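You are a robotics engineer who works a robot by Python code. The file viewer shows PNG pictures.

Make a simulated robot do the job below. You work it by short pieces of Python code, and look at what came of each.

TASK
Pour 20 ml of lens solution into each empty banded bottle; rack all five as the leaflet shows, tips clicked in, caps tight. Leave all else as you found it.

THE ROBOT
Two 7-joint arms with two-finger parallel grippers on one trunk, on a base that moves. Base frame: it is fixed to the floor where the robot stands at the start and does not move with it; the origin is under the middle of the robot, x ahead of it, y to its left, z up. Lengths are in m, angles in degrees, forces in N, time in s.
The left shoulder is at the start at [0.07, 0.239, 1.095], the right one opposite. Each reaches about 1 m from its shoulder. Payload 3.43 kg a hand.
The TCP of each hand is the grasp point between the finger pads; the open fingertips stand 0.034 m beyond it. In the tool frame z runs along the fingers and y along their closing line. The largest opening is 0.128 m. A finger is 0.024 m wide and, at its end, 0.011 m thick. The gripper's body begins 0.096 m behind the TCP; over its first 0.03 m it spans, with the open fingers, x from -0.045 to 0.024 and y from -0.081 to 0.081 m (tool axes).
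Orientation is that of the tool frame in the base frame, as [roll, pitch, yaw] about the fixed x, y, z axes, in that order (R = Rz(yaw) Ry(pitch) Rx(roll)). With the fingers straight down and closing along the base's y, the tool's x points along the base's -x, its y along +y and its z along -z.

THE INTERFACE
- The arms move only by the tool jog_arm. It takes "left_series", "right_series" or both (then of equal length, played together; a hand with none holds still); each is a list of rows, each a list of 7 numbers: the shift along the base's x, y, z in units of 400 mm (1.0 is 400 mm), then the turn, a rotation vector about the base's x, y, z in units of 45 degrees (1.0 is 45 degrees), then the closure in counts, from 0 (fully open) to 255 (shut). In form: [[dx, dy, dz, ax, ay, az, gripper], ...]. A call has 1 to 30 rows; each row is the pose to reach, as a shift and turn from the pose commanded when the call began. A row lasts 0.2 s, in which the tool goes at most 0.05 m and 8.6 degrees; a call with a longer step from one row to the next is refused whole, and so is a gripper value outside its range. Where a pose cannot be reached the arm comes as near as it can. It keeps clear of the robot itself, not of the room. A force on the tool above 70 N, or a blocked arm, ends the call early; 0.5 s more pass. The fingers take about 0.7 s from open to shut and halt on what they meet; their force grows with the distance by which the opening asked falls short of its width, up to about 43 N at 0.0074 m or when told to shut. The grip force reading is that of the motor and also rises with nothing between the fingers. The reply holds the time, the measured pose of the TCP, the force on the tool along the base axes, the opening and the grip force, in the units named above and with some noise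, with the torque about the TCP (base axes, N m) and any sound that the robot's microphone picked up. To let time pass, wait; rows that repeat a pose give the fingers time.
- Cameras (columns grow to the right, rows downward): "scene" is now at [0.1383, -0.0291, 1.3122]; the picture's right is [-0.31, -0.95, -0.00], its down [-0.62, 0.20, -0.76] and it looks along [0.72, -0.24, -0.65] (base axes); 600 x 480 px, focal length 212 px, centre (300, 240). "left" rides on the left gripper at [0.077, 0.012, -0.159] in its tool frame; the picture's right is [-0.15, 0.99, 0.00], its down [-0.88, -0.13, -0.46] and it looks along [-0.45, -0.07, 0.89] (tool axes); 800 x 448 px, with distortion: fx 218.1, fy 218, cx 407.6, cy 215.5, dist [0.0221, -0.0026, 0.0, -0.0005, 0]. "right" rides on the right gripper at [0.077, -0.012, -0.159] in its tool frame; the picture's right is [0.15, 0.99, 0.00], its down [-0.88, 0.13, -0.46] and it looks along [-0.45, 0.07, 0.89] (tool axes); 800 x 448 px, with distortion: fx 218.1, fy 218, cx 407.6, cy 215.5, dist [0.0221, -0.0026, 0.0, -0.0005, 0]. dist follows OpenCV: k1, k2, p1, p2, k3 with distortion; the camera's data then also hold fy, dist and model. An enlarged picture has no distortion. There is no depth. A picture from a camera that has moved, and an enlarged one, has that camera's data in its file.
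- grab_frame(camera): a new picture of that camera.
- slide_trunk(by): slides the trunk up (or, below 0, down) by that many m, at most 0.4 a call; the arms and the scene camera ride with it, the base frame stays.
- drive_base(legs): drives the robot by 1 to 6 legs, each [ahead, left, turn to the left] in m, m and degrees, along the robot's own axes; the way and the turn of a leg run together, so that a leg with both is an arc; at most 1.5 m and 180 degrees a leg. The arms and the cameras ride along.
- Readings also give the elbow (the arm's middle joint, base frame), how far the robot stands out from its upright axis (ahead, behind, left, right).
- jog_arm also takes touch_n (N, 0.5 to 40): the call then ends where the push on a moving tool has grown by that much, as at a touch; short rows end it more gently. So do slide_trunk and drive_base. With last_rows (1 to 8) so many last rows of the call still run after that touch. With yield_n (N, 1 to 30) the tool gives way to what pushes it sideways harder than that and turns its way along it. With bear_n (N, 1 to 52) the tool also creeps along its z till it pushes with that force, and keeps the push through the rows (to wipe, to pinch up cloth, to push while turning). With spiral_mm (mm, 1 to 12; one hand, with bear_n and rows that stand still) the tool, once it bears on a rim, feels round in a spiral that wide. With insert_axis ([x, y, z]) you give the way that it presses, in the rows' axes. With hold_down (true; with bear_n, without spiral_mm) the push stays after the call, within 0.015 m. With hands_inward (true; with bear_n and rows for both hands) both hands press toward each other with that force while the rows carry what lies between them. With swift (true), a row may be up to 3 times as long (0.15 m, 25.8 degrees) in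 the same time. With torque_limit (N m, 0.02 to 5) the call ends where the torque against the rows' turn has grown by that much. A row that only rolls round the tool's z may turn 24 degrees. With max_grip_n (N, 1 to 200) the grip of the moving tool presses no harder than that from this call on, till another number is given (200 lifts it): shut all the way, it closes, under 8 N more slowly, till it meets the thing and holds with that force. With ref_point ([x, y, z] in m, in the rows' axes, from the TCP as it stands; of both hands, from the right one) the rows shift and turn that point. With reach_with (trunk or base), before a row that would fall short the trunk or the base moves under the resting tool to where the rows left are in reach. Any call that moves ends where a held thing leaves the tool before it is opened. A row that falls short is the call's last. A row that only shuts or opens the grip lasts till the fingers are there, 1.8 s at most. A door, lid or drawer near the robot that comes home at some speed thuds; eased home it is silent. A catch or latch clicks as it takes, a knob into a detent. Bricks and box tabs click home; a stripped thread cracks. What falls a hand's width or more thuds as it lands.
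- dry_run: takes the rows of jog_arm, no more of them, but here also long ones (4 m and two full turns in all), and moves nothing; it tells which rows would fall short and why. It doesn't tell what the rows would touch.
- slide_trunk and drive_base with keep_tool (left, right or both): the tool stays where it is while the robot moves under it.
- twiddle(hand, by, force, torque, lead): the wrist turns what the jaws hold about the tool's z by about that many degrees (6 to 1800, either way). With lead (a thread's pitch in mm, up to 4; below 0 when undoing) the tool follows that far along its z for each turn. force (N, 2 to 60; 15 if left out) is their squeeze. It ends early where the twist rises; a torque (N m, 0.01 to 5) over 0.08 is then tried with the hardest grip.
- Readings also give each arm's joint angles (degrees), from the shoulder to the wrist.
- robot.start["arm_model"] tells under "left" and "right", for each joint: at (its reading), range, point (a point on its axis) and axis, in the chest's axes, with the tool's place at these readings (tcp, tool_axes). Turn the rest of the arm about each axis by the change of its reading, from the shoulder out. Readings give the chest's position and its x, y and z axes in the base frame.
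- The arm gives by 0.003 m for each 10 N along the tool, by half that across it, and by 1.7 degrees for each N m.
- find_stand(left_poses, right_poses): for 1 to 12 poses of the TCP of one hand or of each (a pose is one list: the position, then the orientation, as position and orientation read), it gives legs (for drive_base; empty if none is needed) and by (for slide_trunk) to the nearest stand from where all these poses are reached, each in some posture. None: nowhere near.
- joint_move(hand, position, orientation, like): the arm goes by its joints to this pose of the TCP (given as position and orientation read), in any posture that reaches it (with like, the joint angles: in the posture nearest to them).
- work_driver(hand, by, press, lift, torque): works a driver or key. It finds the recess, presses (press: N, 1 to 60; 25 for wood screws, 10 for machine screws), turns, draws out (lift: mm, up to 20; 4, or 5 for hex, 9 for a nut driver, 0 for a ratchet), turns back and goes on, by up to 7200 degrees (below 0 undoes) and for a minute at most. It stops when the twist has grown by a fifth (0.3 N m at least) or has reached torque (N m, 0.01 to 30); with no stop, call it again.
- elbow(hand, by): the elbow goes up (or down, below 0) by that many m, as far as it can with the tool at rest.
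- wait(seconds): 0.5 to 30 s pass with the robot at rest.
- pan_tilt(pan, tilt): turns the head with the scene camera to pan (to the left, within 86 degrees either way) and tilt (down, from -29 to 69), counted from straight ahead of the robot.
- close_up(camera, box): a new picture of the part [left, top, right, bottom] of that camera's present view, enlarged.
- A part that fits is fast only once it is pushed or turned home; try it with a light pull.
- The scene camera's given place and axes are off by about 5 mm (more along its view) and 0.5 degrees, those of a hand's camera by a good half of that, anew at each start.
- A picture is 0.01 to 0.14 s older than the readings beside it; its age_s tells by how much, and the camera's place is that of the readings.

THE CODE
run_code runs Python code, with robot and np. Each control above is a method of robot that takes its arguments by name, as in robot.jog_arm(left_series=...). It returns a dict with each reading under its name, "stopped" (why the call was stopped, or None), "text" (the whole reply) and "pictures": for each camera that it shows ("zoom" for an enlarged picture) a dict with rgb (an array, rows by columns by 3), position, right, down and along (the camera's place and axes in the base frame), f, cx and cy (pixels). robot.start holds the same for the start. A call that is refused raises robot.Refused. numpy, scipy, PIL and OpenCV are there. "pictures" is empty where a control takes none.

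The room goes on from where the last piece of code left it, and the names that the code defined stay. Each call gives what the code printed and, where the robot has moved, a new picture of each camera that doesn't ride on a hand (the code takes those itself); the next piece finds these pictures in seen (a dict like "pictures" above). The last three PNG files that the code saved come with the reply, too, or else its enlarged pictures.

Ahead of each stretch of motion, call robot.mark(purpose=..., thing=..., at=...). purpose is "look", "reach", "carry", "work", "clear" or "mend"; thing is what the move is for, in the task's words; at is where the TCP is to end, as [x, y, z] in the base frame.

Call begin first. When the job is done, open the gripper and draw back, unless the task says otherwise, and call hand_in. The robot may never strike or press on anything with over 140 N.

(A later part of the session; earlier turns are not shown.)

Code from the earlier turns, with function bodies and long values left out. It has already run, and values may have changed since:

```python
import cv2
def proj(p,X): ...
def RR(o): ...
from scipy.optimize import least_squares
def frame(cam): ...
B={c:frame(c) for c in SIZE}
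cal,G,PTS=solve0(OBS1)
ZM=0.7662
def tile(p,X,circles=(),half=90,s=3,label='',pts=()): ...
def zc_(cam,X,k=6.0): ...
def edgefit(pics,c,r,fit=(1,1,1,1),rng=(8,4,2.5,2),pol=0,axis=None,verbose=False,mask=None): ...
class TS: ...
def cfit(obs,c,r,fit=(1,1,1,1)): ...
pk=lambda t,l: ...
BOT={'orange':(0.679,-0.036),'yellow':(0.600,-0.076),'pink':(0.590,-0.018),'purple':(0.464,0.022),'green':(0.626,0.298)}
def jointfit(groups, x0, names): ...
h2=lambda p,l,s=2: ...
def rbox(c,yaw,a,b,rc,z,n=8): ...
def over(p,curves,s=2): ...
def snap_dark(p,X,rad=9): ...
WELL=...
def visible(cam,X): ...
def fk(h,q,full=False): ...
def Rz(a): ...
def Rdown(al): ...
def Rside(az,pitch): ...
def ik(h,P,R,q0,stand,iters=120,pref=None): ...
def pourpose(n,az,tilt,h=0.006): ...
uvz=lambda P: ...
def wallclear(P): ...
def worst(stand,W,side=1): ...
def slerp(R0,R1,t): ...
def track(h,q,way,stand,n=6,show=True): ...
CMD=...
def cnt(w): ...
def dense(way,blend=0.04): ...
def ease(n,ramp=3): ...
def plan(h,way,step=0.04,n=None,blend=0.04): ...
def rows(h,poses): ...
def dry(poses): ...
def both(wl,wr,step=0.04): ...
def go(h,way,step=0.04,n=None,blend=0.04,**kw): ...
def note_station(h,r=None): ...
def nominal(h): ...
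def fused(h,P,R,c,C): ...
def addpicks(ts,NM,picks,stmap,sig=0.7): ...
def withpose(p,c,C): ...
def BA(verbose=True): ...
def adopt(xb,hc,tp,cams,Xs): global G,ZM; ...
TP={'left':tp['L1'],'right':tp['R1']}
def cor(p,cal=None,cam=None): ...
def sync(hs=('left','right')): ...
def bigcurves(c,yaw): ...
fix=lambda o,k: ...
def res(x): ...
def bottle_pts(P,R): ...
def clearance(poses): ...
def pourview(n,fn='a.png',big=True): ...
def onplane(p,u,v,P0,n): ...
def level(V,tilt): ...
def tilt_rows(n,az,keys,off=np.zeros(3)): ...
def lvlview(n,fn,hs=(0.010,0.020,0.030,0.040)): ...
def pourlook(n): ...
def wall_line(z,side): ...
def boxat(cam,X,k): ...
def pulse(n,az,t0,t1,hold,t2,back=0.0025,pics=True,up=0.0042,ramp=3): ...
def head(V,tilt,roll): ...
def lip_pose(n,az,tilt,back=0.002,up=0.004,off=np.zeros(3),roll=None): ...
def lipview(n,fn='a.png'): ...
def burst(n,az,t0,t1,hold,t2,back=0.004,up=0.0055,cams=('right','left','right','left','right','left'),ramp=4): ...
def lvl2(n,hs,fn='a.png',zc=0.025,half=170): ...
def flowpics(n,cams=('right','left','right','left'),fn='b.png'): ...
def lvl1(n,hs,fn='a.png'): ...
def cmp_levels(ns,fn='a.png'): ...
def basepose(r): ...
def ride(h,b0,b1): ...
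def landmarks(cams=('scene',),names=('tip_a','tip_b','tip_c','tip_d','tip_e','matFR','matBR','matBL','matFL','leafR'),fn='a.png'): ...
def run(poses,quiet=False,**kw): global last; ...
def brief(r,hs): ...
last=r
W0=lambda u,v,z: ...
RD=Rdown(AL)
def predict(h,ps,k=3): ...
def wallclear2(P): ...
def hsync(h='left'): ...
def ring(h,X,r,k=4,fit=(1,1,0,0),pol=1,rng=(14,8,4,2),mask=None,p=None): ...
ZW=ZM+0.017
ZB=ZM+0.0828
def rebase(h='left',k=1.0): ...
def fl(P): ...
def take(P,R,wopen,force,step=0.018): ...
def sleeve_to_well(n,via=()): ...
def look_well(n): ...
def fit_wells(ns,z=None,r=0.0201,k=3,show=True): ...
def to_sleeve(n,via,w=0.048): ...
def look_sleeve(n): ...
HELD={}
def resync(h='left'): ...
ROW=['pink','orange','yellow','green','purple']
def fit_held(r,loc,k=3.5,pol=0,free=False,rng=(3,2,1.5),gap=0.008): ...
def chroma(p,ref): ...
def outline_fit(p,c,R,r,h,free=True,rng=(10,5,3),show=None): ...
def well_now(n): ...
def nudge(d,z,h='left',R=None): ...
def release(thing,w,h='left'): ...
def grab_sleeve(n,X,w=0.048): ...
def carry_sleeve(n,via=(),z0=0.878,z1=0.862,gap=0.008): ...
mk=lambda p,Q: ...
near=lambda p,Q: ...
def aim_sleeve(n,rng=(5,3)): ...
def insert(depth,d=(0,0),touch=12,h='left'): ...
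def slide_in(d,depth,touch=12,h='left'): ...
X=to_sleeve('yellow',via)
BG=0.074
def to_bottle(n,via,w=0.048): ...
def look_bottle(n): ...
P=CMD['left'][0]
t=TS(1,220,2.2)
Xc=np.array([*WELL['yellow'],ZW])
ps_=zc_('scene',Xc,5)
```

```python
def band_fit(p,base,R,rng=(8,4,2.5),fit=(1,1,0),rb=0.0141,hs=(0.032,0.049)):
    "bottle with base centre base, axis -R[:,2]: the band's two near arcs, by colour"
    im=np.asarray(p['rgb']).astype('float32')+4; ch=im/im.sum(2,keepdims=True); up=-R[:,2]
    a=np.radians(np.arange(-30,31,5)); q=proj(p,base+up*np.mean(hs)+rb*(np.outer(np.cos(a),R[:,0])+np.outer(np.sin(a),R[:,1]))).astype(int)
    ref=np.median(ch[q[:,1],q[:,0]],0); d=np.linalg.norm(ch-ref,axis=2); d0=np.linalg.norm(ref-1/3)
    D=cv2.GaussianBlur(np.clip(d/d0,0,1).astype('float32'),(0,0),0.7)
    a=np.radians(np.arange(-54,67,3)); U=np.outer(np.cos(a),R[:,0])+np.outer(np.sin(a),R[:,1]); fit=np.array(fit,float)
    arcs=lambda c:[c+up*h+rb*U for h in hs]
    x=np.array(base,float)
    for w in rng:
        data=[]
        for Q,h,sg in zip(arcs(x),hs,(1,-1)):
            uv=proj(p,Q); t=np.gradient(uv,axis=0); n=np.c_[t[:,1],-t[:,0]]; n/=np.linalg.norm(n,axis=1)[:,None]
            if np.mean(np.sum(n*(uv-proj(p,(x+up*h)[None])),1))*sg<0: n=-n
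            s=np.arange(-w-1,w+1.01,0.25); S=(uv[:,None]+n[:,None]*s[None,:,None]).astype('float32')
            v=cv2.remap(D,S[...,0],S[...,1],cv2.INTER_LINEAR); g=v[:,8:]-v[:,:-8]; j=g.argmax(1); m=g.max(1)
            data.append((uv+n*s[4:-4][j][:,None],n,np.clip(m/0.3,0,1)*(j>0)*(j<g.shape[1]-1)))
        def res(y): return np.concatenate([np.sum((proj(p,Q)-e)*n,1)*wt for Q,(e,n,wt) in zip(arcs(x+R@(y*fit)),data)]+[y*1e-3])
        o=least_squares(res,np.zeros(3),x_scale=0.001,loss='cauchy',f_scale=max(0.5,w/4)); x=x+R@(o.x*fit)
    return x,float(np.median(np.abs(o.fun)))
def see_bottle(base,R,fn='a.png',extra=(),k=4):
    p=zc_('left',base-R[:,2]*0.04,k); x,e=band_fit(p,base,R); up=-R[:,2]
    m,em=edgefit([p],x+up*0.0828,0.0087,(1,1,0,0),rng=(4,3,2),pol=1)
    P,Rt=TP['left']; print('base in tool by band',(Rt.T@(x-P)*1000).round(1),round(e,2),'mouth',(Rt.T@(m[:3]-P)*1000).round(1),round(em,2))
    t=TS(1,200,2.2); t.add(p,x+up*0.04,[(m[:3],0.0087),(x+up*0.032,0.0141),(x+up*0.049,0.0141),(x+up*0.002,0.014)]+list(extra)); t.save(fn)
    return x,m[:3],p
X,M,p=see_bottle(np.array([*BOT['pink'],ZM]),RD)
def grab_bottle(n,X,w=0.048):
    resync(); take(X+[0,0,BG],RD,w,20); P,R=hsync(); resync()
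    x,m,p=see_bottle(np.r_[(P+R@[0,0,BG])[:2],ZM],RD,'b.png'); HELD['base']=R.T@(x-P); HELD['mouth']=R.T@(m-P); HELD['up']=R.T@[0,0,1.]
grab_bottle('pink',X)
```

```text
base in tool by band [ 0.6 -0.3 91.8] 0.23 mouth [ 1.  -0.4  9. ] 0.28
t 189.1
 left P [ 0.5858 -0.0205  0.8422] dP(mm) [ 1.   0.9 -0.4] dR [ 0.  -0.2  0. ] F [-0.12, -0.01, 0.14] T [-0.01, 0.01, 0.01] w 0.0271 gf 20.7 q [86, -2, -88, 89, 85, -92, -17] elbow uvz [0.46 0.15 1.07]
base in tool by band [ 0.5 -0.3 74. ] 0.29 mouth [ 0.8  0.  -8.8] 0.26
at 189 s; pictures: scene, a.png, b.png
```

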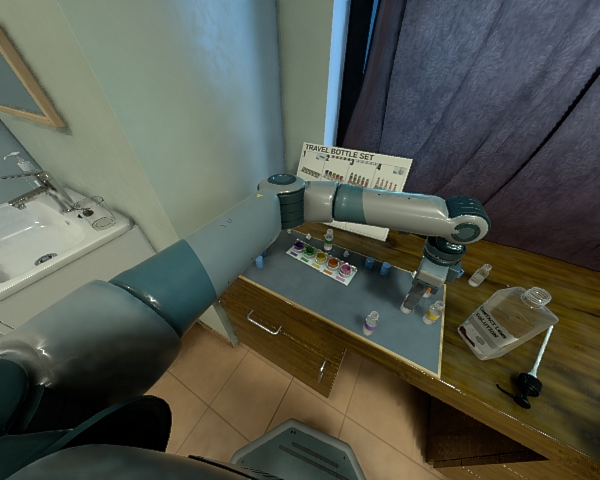

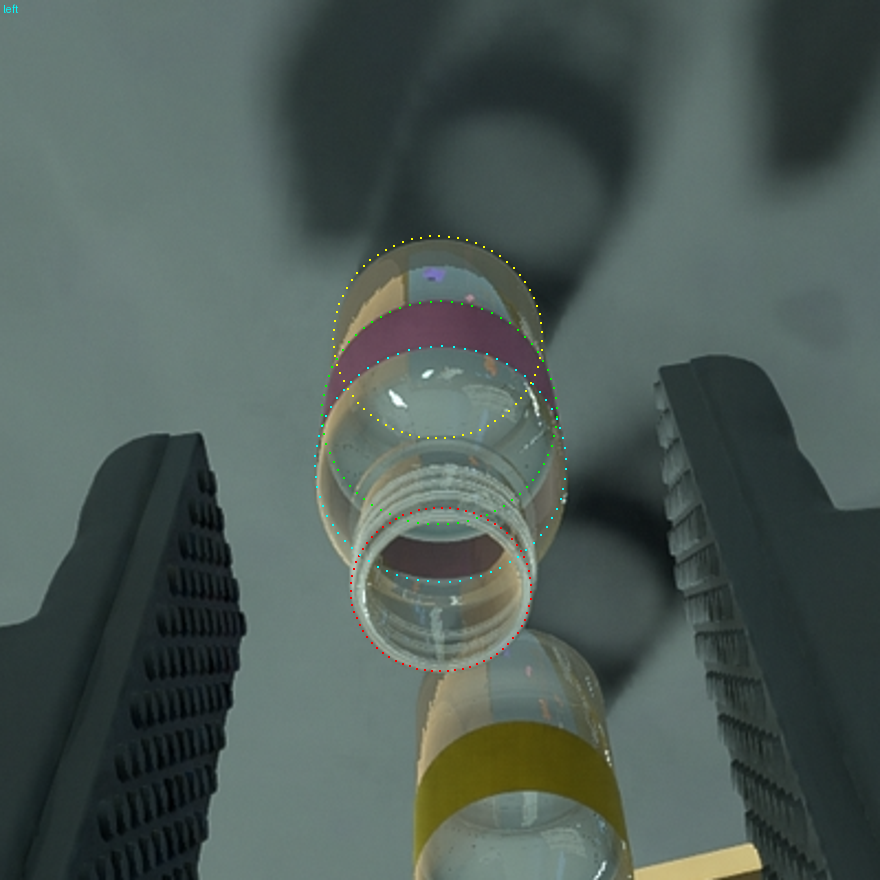

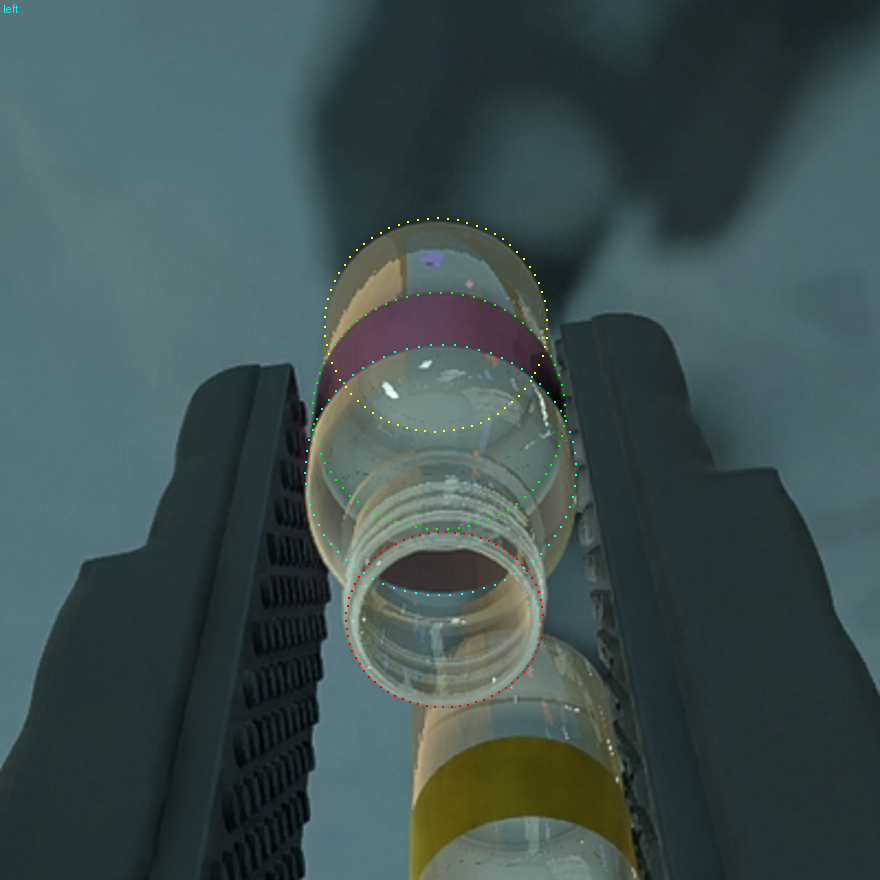

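```python
ZSL=ZW+0.0106
def carry_bottle(n,via=(),z0=0.89,z1=0.89,gap=0.008,step=0.036):
    P0=CMD['left'][0].copy(); hov=np.array([*WELL[n],ZSL+gap])-RD@HELD['base']
    robot.mark(purpose='carry',thing=n+' bottle into its sleeve',at=fl(hov-[0,0,gap+0.022]))
    way=[(np.array([P0[0],P0[1],z0]),RD,None,0.03)]+[(np.array(v),RD,None,0.03) for v in via]+[(np.array([hov[0],hov[1],z1]),RD,None,0.02),(hov,RD)]
    go('left',way,step); return aim_bottle(n)
def sleeve_arc(p,W,R,rng=(8,5,3),n=None):
    "the sleeve's top rim, near arc: bright lip against its own darker wall"
    near=lambda p,Q:((Q-W)@R[:,0]>0.003)*1.0
    return edgefit([p],W,0.0166,(1,1,0,0),rng=rng,pol=1,mask=near)
def aim_bottle(n):
    P,R=hsync(); base=P+R@HELD['base']; W=well_now(n); W[2]=ZSL
    p=zc_('left',base-R[:,2]*0.02,4); x,e=band_fit(p,base,R,rng=(4,2.5)); up=R@HELD['up']
    m,em=edgefit([p],x+up*0.0828,0.0087,(1,1,0,0),rng=(3,2),pol=1)
    xs,es=sleeve_arc(p,W,R,rng=(5,3,2))
    print('base in tool',(R.T@(x-P)*1000).round(1),'mouth',(R.T@(m[:3]-P)*1000).round(1),'base - well',((x-W)*1000).round(1),'base - sleeve',((x-xs[:3])*1000).round(1))
    t=TS(1,130,3.2); t.add(p,x+up*0.015,[(xs[:3],0.0166),(x+up*0.032,0.0141),(x+up*0.002,0.014),(W-[0,0,0.0106],0.0203)]); t.save('a.png')
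    return x-W,x-xs[:3]
d,d2=carry_bottle('pink')
```

```text
t 191.5
 left P [0.5691 0.1729 0.8788] dP(mm) [ 0.3 -0.9  0.6] dR [ 0.  -0.1  0. ] F [0.0, -0.1, -0.6] T [0.0, 0.01, 0.01] w 0.0271 gf 21.6 q [88, 20, -84, 96, 88, -95, -31] elbow uvz [0.42 0.3  1.08]
orange shift mm [ 1.73 -0.55] r 0.0205 0.24
yellow shift mm [ 1.64 -0.91] r 0.0203 0.25
base in tool [ 0.5 -0.  74. ] mouth [ 0.8  0.  -8.8] base - well [-0.6  0.   9. ] base - sleeve [-1.1 -0.2  9. ]
at 191 s; pictures: scene, b.png, a.png
```

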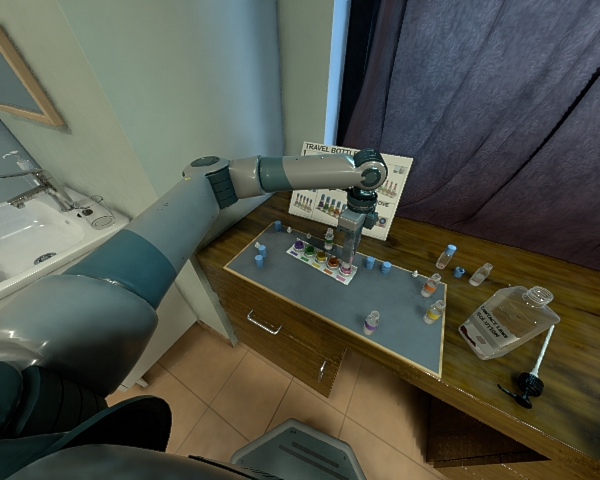

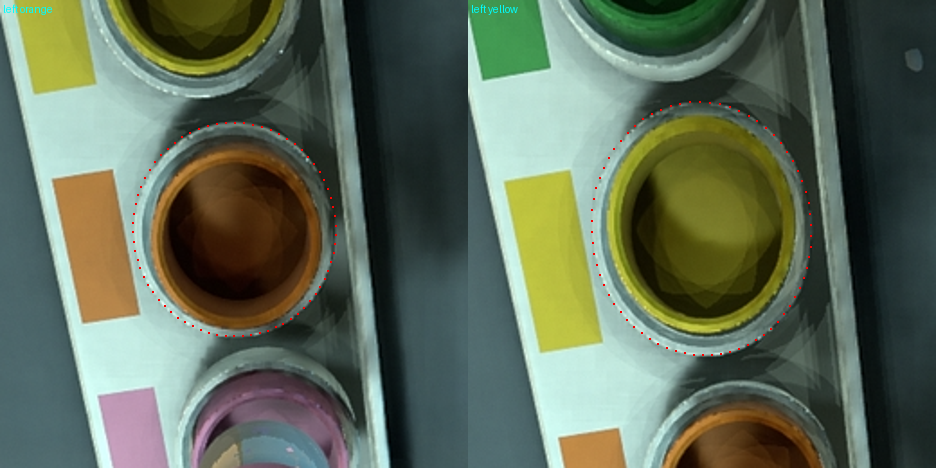

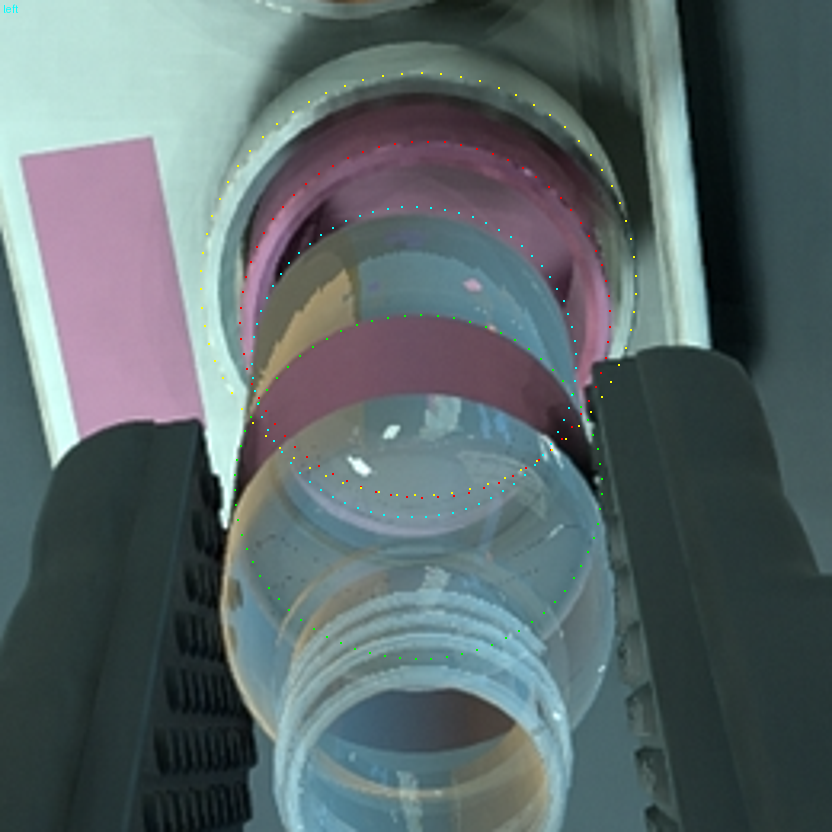

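```python
robot.mark(purpose='work',thing='slide the pink bottle into its sleeve',at=fl(CMD['left'][0]-[0,0,0.031]))
z0=TP['left'][0][2]
r=slide_in(np.array([-0.0010,-0.0001,0.009]),0.026,touch=7)
P,R=hsync(); print('base z over mat',(P+R@HELD['base'])[2]-ZM,'sunk',z0-P[2]); print(r['text'][-300:])
```

```text
t 194.1 STOP: stopped in row 9 (left hand): the force on the tool changed by as much as was asked; the commanded pose now lies on the row's line, as far along as the tool got
 left P [0.569  0.1742 0.849 ] dP(mm) [-0.8  0.3  0. ] dR [ 0.  -0.2  0. ] F [-0.5, 0.6, 0.4] T [-0.01, -0.01, 0.0] w 0.0271 gf 20.4 q [85, 20, -85, 96, 86, -94, -31] elbow uvz [0.42 0.31 1.07]
  * stopped in row 9 (left hand): the force on the tool changed by as much as was asked; the commanded pose now lies on the row's line, as far along as the tool got
base z over mat 0.006535437653549692 sunk 0.030043113078674133
4, -0.1259, 1.0969]
chest axes: [[0.8993, 0.4374, -0.0026], [-0.4374, 0.8993, 0.0017], [0.0031, -0.0004, 1.0]]
head pan, tilt: [20.1, 42.0]
stopped in row 9 (left hand): the force on the tool changed by as much as was asked; the commanded pose now lies on the row's line, as far along as the tool got
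at 194 s; pictures: scene
```

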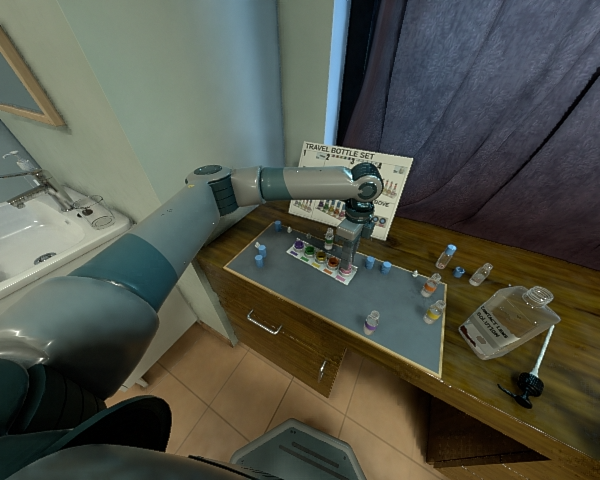

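```python
def to_bottle(n,via,w=0.048):
    hov=np.array([*BOT[n][:2],ZM+BG+0.018])
    robot.mark(purpose='reach',thing=n+' bottle',at=fl(hov-[0,0,0.018]))
    go('left',[(np.array(v),RD,cnt(w),0.02) for v in via]+[(hov,RD,cnt(w))],0.045)
    hsync(); return see_bottle(np.array([*BOT[n][:2],ZM]),RD)
resync(); release('pink bottle',0.040); P=CMD['left'][0]
X,M,p=to_bottle('orange',[(P[0],P[1],0.912),(*BOT['orange'],0.905)])
```

```text
t 197.8
 left P [ 0.6746 -0.0369  0.8609] dP(mm) [0.3 1.7 0.3] dR [ 0.1 -0.1  0. ] F [0.1, 1.0, 1.1] T [0.04, -0.01, -0.01] w 0.0481 gf 0.0 q [88, -11, -86, 64, 86, -93, -31] elbow uvz [0.46 0.07 1.08]
base in tool by band [-1.4  1.  92.5] 0.22 mouth [-0.9  1.1  9.7] 0.34
at 198 s; pictures: scene, a.png
```

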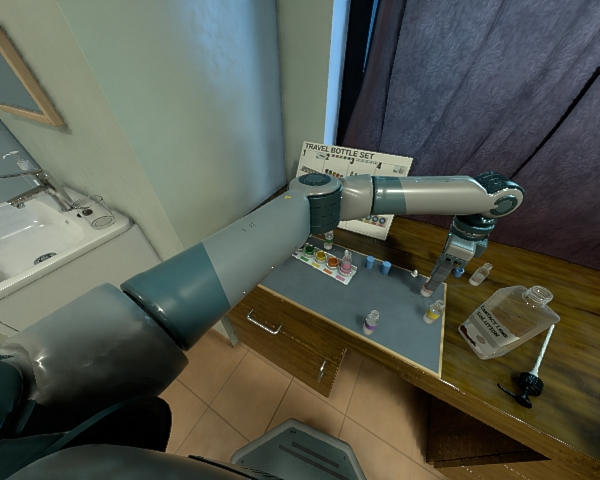

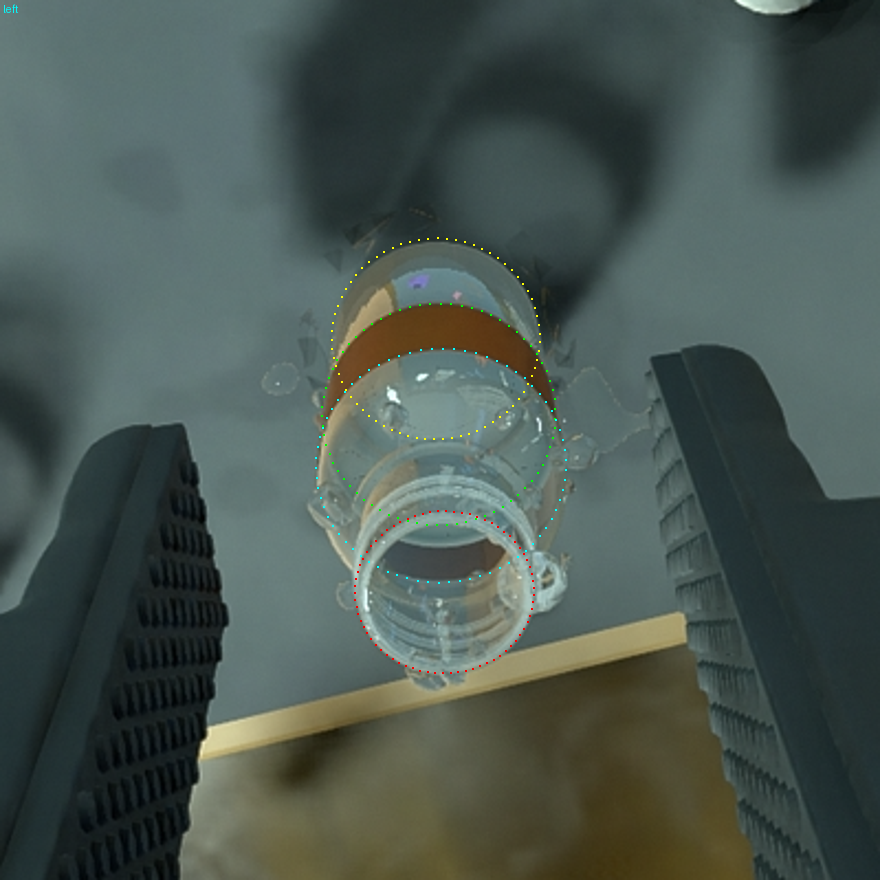

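```python
grab_bottle('orange',X)
d,d2=carry_bottle('orange',via=[(0.625,0.08,0.946)],z0=0.905,z1=0.946)
```

```text
t 200.2
 left P [ 0.6765 -0.0383  0.8427] dP(mm) [ 1.4 -0.3  0.1] dR [0.1 0.  0. ] F [-0.05, 0.11, -0.04] T [-0.01, -0.04, -0.01] w 0.0272 gf 17.1 q [86, -12, -86, 63, 85, -92, -32] elbow uvz [0.46 0.07 1.07]
base in tool by band [-0.4 -0.3 74.3] 0.46 mouth [-0.3  0.4 -8.5] 0.25
t 203.9
 left P [0.5606 0.2182 0.8795] dP(mm) [-0.8 -1.9  1. ] dR [-0.   0.   0.1] F [0.0, 0.6, -0.1] T [0.02, 0.01, -0.03] w 0.0266 gf 19.9 q [86, 25, -82, 97, 87, -96, -36] elbow uvz [0.41 0.34 1.08]
yellow shift mm [1.27 0.59] r 0.02052 0.17
green shift mm [1.13 0.36] r 0.02041 0.19
base in tool [-0.3 -0.2 74.3] mouth [-0.2  0.1 -8.5] base - well [-2.  -2.4  8.9] base - sleeve [-2.2 -2.1  8.9]
at 204 s; pictures: scene, b.png, a.png
```

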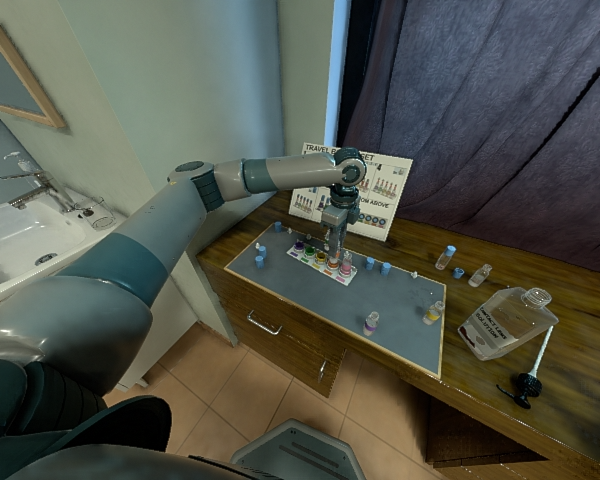

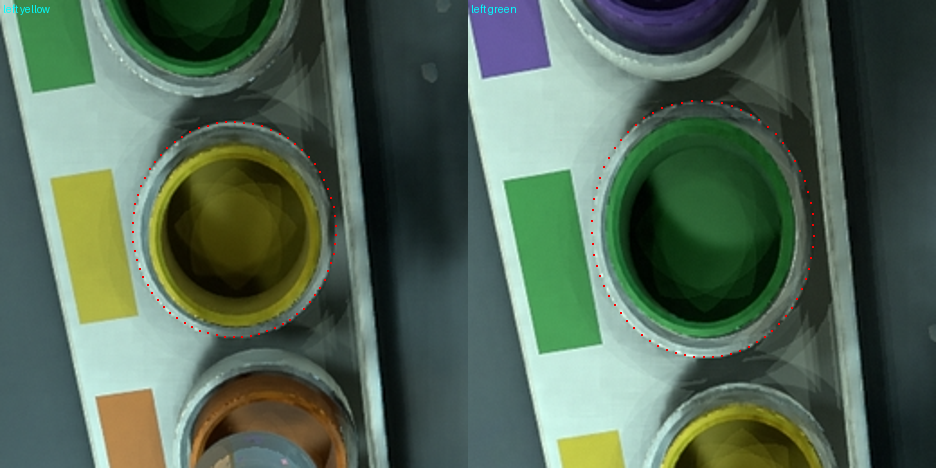

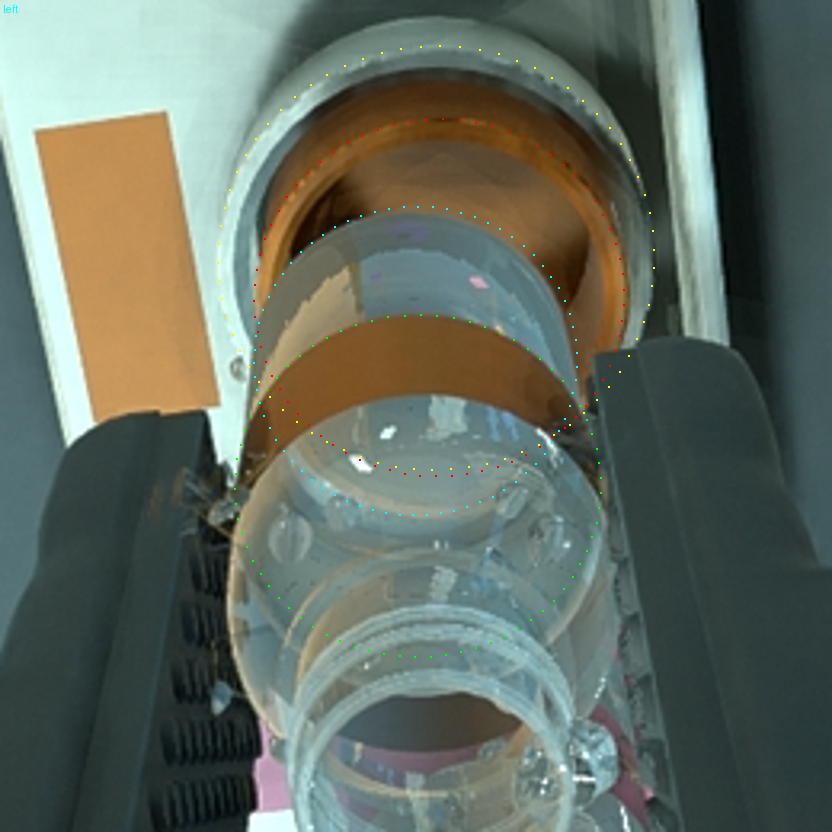

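```python
def seat_bottle(n,d):
    robot.mark(purpose='work',thing='slide the %s bottle into its sleeve'%n,at=fl(CMD['left'][0]-[d[0],d[1],d[2]+0.022]))
    r=slide_in(d,0.025,touch=7); P,R=hsync(); z=(P+R@HELD['base'])[2]-ZM; print('base z over mat',round(z,4)); return z
z=seat_bottle('orange',np.array([-0.0021,-0.0023,0.0089]))
```

```text
t 206.2 STOP: stopped in row 8 (left hand): the force on the tool changed by as much as was asked; the commanded pose now lies on the row's line, as far along as the tool got
 left P [0.5622 0.2225 0.8489] dP(mm) [-1.3  0.1  0.1] dR [-0.   0.   0.1] F [-0.2, -0.6, 0.6] T [-0.06, 0.02, -0.01] w 0.0266 gf 19.6 q [84, 25, -83, 96, 85, -95, -37] elbow uvz [0.4  0.33 1.06]
  * stopped in row 8 (left hand): the force on the tool changed by as much as was asked; the commanded pose now lies on the row's line, as far along as the tool got
base z over mat 0.0074
at 206 s; pictures: scene
```

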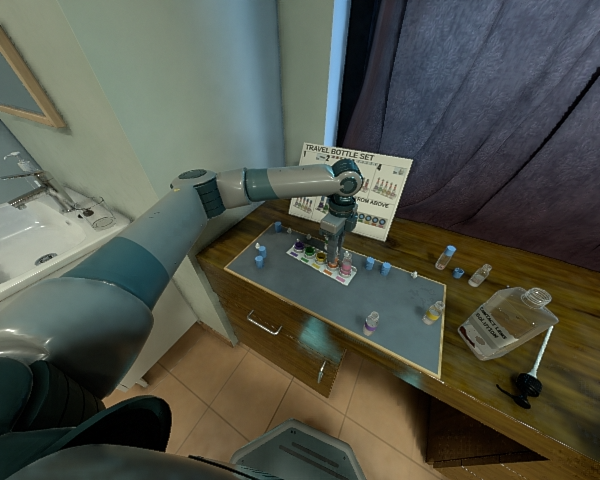

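```python
resync(); release('orange bottle',0.040); P=CMD['left'][0]
X,M,p=to_bottle('yellow',[(P[0],P[1],0.912),(*BOT['yellow'],0.905)])
```

```text
t 210.7
 left P [ 0.5984 -0.0784  0.8595] dP(mm) [ 1.3 -1.7 -1.1] dR [-0.   0.1  0.1] F [-0.1, 0.0, 0.2] T [0.0, -0.03, 0.0] w 0.0476 gf 0.2 q [86, -9, -85, 82, 85, -95, -16] elbow uvz [0.46 0.09 1.07]
base in tool by band [ 1.8 -0.3 91.7] 0.23 mouth [ 2.1 -0.6  8.9] 0.3
at 211 s; pictures: scene, a.png
```

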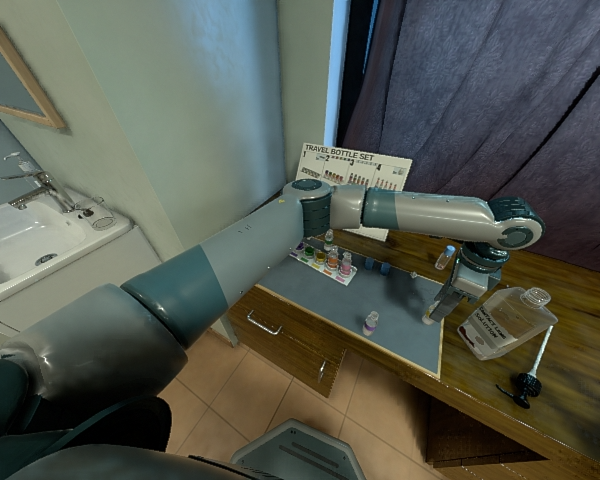

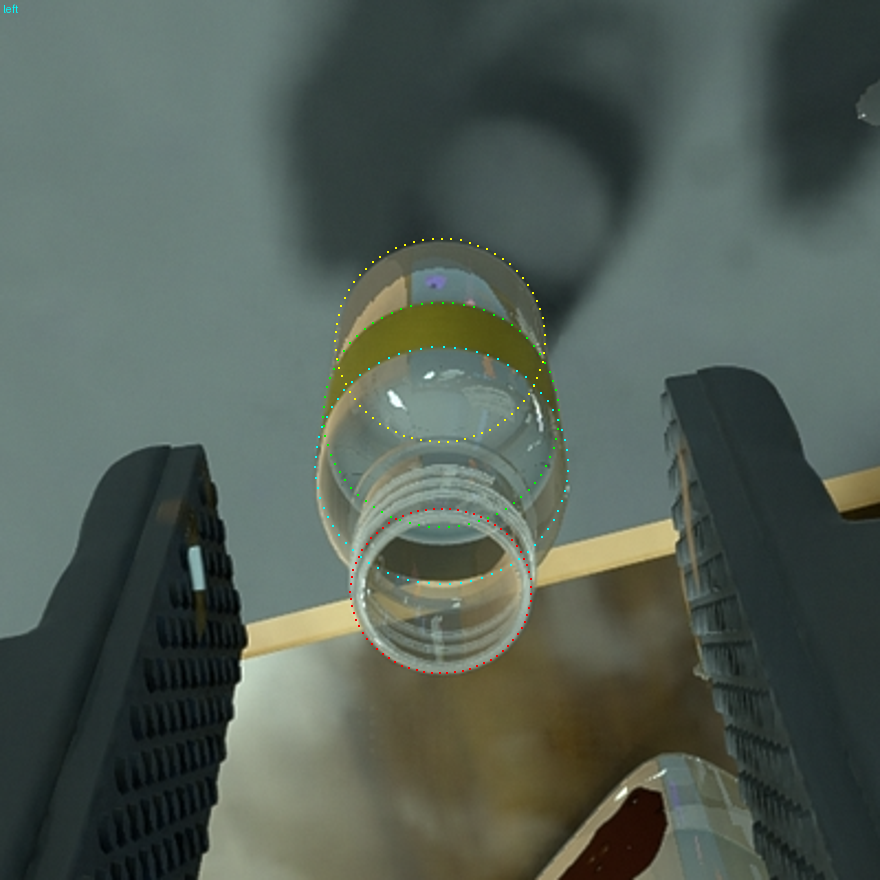

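```python
grab_bottle('yellow',X)
d,d2=carry_bottle('yellow',via=[(0.580,0.08,0.946)],z0=0.905,z1=0.946)
```

```text
t 213.1
 left P [ 0.5974 -0.0749  0.8413] dP(mm) [ 0.4  1.7 -1.3] dR [ 0.2 -0.2  0. ] F [0.0, -0.07, 0.1] T [-0.01, -0.01, -0.02] w 0.0266 gf 17.4 q [84, -9, -86, 82, 83, -94, -16] elbow uvz [0.46 0.09 1.06]
base in tool by band [-2.1 -0.2 72.8] 0.24 mouth [ -1.7  -0.2 -10. ] 0.19
t 216.7
 left P [0.5519 0.2675 0.875 ] dP(mm) [-1.9  0.1 -2. ] dR [ 0.2 -0.2  0. ] F [-0.2, -0.4, -0.1] T [-0.03, -0.02, 0.02] w 0.0266 gf 16.1 q [88, 30, -85, 96, 88, -94, -41] elbow uvz [0.39 0.36 1.09]
green shift mm [0.25 0.04] r 0.02055 0.19
purple shift mm [ 0.33 -0.23] r 0.02037 0.21
base in tool [-2.  -0.  72.8] mouth [ -1.8   0.1 -10. ] base - well [-1.6  0.3  6.5] base - sleeve [-1.8 -0.   6.5]
at 217 s; pictures: scene, b.png, a.png
```

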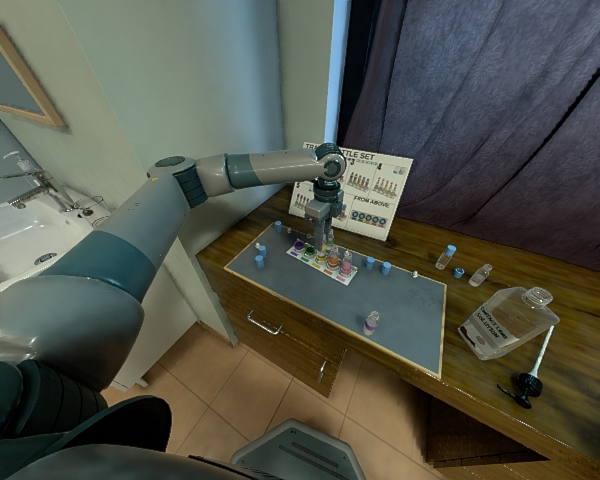

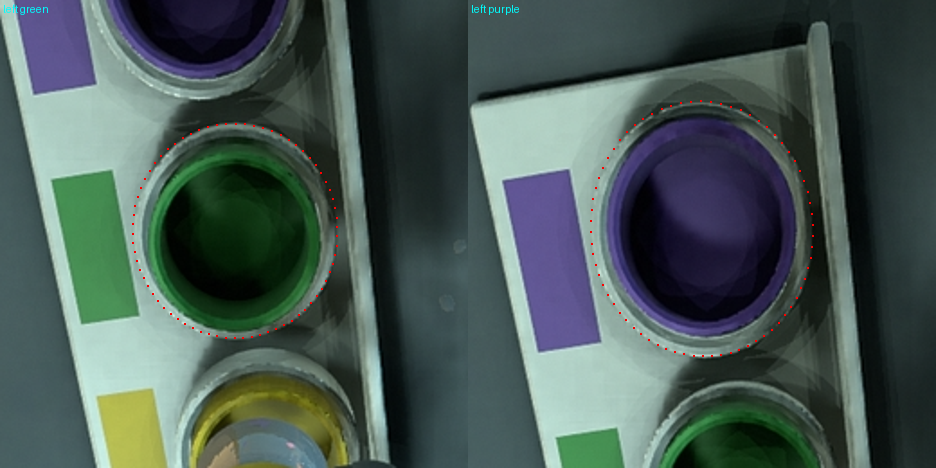

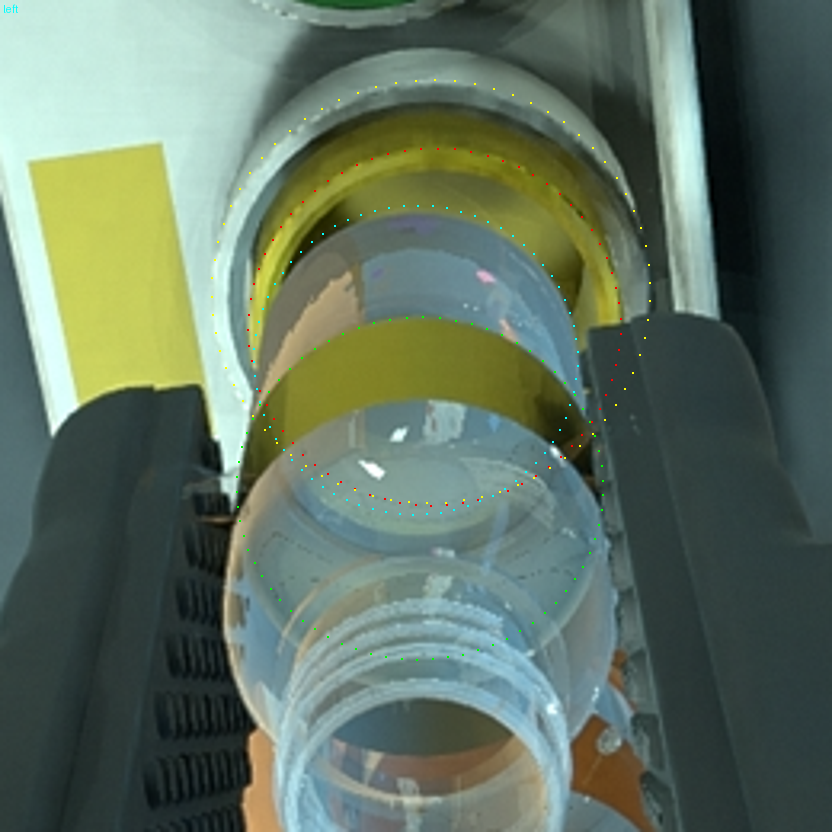

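```python
z=seat_bottle('yellow',np.array([-0.0018,0.0001,0.0065]))
for k,v in PTS.items(): print(k,np.round(v,3))
```

```text
t 218.7
 left P [0.5544 0.2686 0.8488] dP(mm) [-1.2  1.3  3.3] dR [0.1 0.  0. ] F [0.1, 1.0, 4.4] T [0.04, 0.14, 0.01] w 0.0266 gf 17.0 q [86, 30, -86, 95, 86, -93, -41] elbow uvz [0.39 0.36 1.07]
base z over mat 0.007
leafL [0.681 0.554 0.771]
leafR [0.811 0.174 0.771]
matBL [0.576 0.546 0.769]
matBR [ 0.752 -0.067  0.769]
matFR [ 0.485 -0.144  0.769]
tip_a [0.715 0.014 0.793]
tip_b [0.636 0.22  0.793]
tip_c [0.61  0.375 0.793]
tip_d [0.582 0.454 0.793]
tip_e [0.441 0.47  0.793]
matFL [0.308 0.469 0.769]
at 219 s; pictures: scene
```

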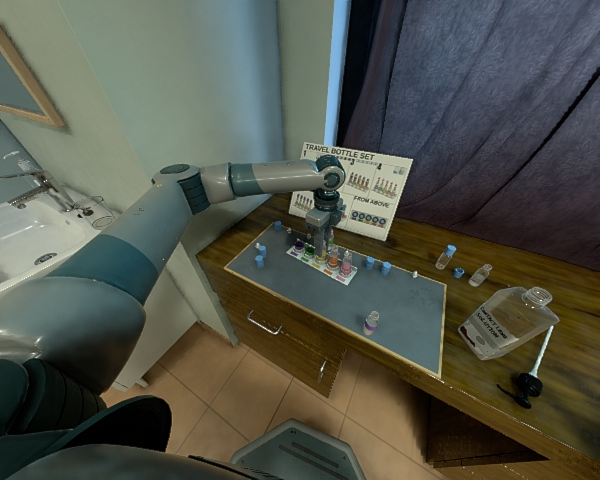

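```python
resync(); CMD['left'][0][2]-=0.0015; release('yellow bottle',0.040); P=CMD['left'][0]
X,M,p=to_bottle('green',[(P[0],P[1],0.914),(*BOT['green'],0.912)],w=0.044)
```

```text
t 221.7
 left P [0.622  0.2884 0.8604] dP(mm) [-0.9 -0.8 -0.2] dR [0.3 0.1 0.1] F [-0.1, -1.0, 1.0] T [-0.01, 0.0, -0.01] w 0.0444 gf 0.1 q [88, 23, -85, 78, 87, -93, -52] elbow uvz [0.41 0.32 1.08]
base in tool by band [ 0.6  1.8 92.1] 0.24 mouth [1.2 1.7 9.3] 0.19
at 222 s; pictures: scene, a.png
```

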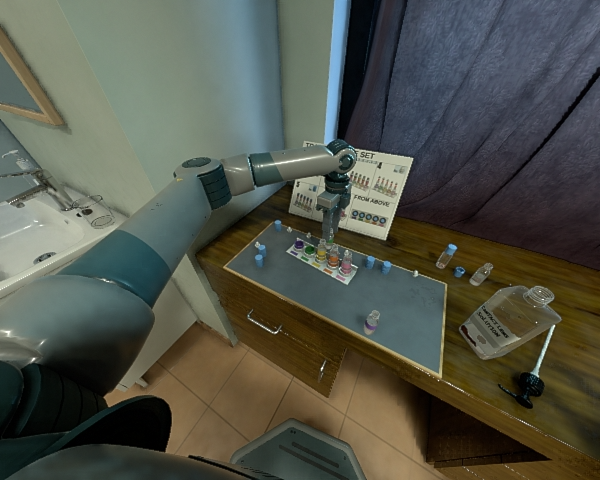

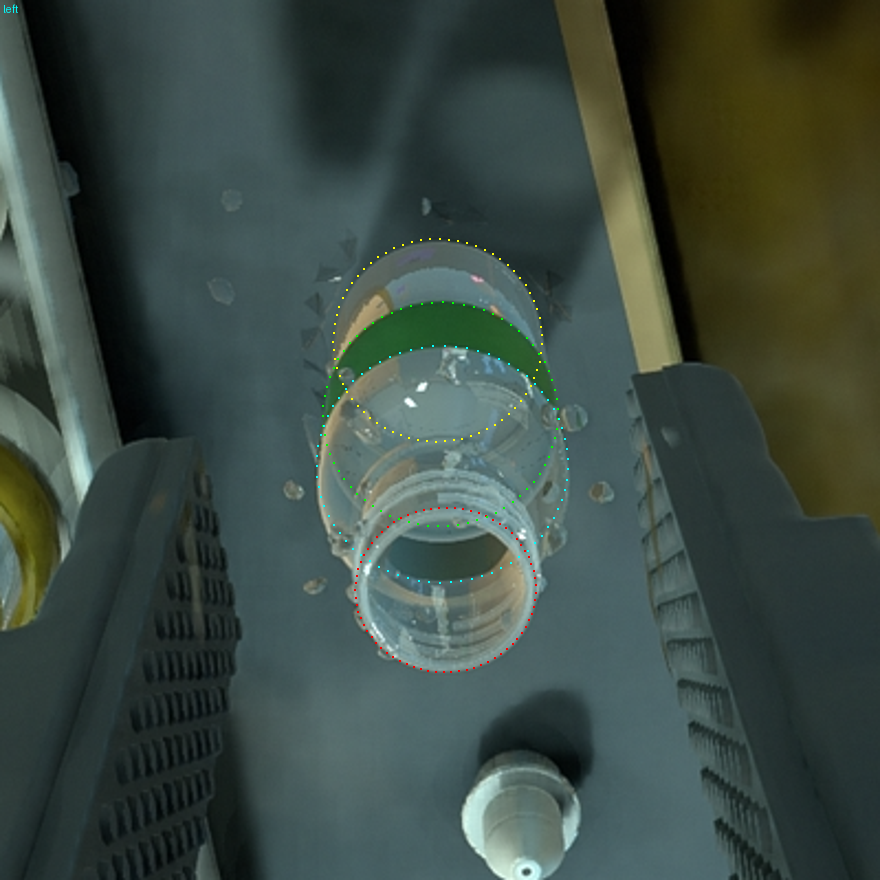

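```python
grab_bottle('green',X,w=0.044)
d,d2=carry_bottle('green',via=[(0.596,0.317,0.888)],z0=0.875,z1=0.888)
```

```text
t 224.4
 left P [0.624  0.289  0.8425] dP(mm) [ 0.5 -0.5 -0.1] dR [0.1 0.2 0. ] F [-0.12, 0.08, -0.04] T [-0.02, 0.0, 0.03] w 0.0271 gf 20.1 q [86, 23, -86, 78, 86, -92, -52] elbow uvz [0.42 0.32 1.07]
base in tool by band [-0.9  0.1 74.1] 0.25 mouth [-0.7 -0.3 -8.7] 0.25
t 226.2
 left P [0.5487 0.3123 0.8778] dP(mm) [ 2.2  0.6 -0.4] dR [0.1 0.3 0. ] F [-0.5, 0.0, -0.3] T [0.03, 0.01, 0.0] w 0.0271 gf 20.5 q [88, 34, -84, 94, 89, -95, -47] elbow uvz [0.37 0.39 1.09]
purple shift mm [1.49 0.85] r 0.0205 0.3
base in tool [-0.9 -0.  74.1] mouth [-0.7 -0.3 -8.7] base - well [-0.2 -0.1  7.1] base - sleeve [0.1 0.2 7.1]
at 226 s; pictures: scene, b.png, a.png
```

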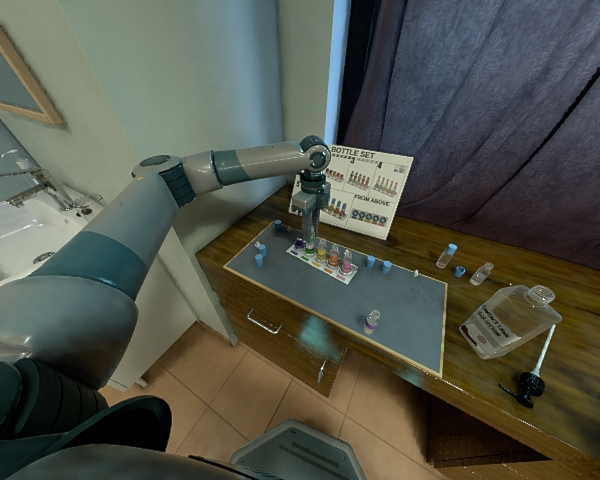

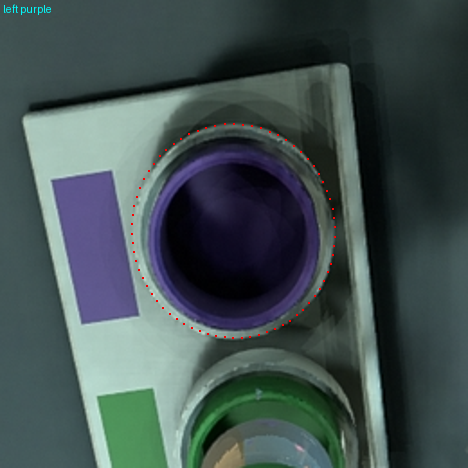

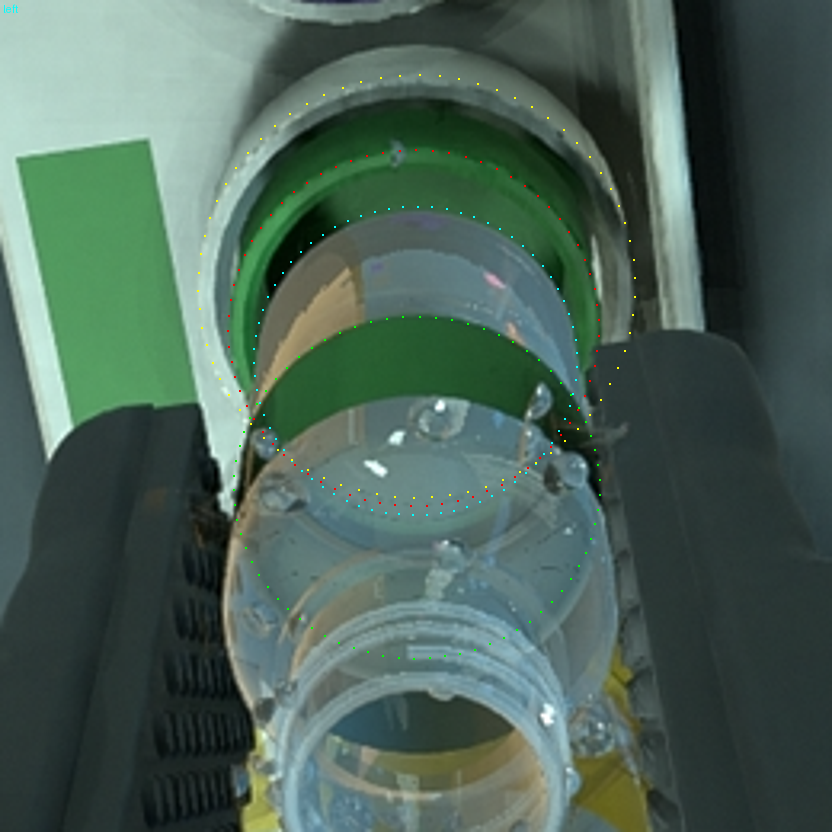

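```python
z=seat_bottle('green',np.array([0,0,0.0071]))
if z<0.0085:
    resync(); CMD['left'][0][2]-=0.0003*max(0,last['left_wrist_force'][2]); release('green bottle',0.040); P=CMD['left'][0]
    X,M,p=to_bottle('purple',[(P[0],P[1],0.914),(*BOT['purple'],0.905)])
```

```text
t 228.6 STOP: stopped in row 8 (left hand): the force on the tool changed by as much as was asked; the commanded pose now lies on the row's line, as far along as the tool got
 left P [0.549  0.3123 0.849 ] dP(mm) [2.5 0.6 0.1] dR [-0.1 -0.1  0. ] F [-1.7, -0.5, 3.1] T [-0.03, 0.13, -0.03] w 0.0271 gf 20.0 q [86, 34, -85, 94, 87, -93, -47] elbow uvz [0.37 0.39 1.07]
  * stopped in row 8 (left hand): the force on the tool changed by as much as was asked; the commanded pose now lies on the row's line, as far along as the tool got
base z over mat 0.0062
t 232.5
 left P [0.4569 0.0219 0.8623] dP(mm) [-2.4  1.7  1.7] dR [-0.1  0.3  0. ] F [1.1, 0.6, 0.2] T [-0.04, 0.0, -0.06] w 0.0480 gf 0.0 q [88, 10, -86, 117, 90, -94, 0] elbow uvz [0.45 0.23 1.08]
base in tool by band [-2.6  2.1 93.7] 0.23 mouth [-2.4  2.2 10.9] 0.44
at 233 s; pictures: scene, a.png
```

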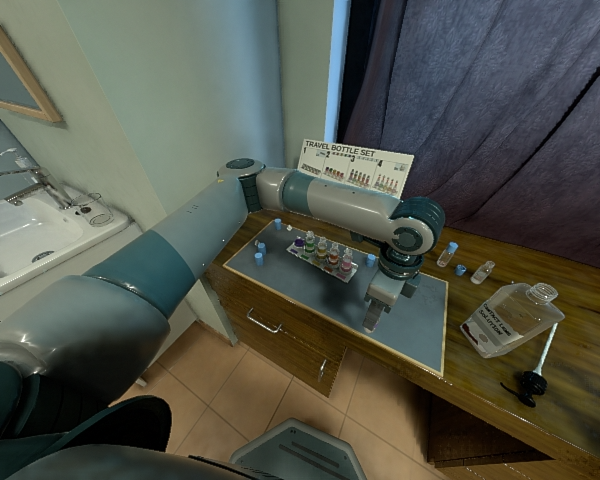

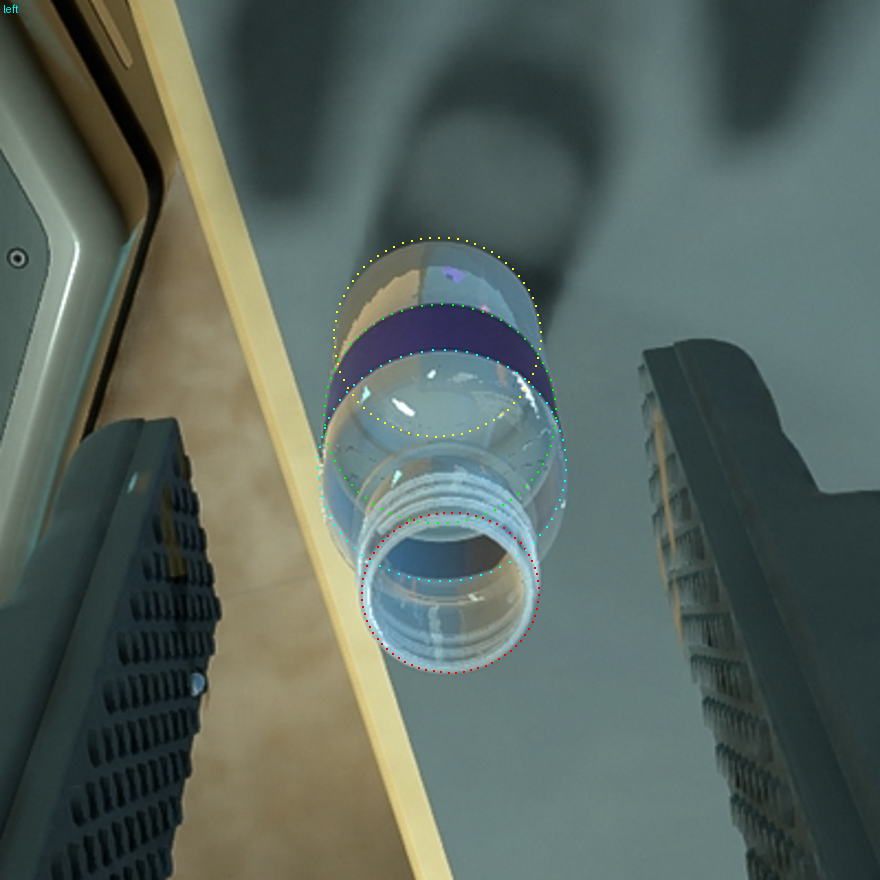

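```python
grab_bottle('purple',X)
d,d2=carry_bottle('purple',via=[(0.476,0.343,0.888)],z0=0.875,z1=0.888)
```

```text
t 235.0
 left P [0.4602 0.0192 0.8412] dP(mm) [ 1.   0.8 -1.4] dR [ 0.1 -0.2 -0.2] F [0.19, -0.09, 0.57] T [0.03, -0.01, -0.01] w 0.0268 gf 17.2 q [86, 10, -88, 117, 87, -93, 0] elbow uvz [0.45 0.23 1.06]
base in tool by band [ 0.5 -0.3 73.5] 0.27 mouth [ 1.1  0.  -9.3] 0.25
t 238.5
 left P [0.5405 0.3556 0.8763] dP(mm) [ 0.8 -0.2 -1.4] dR [ 0.  -0.1 -0.2] F [-0.3, 0.3, -0.7] T [-0.02, 0.0, 0.0] w 0.0268 gf 17.0 q [89, 37, -84, 92, 89, -95, -52] elbow uvz [0.35 0.41 1.08]
base in tool [ 0.7 -0.1 73.5] mouth [ 1.1  0.3 -9.3] base - well [ 0.5 -0.4  6.8] base - sleeve [-0.3 -0.5  6.8]
at 238 s; pictures: scene, b.png, a.png
```

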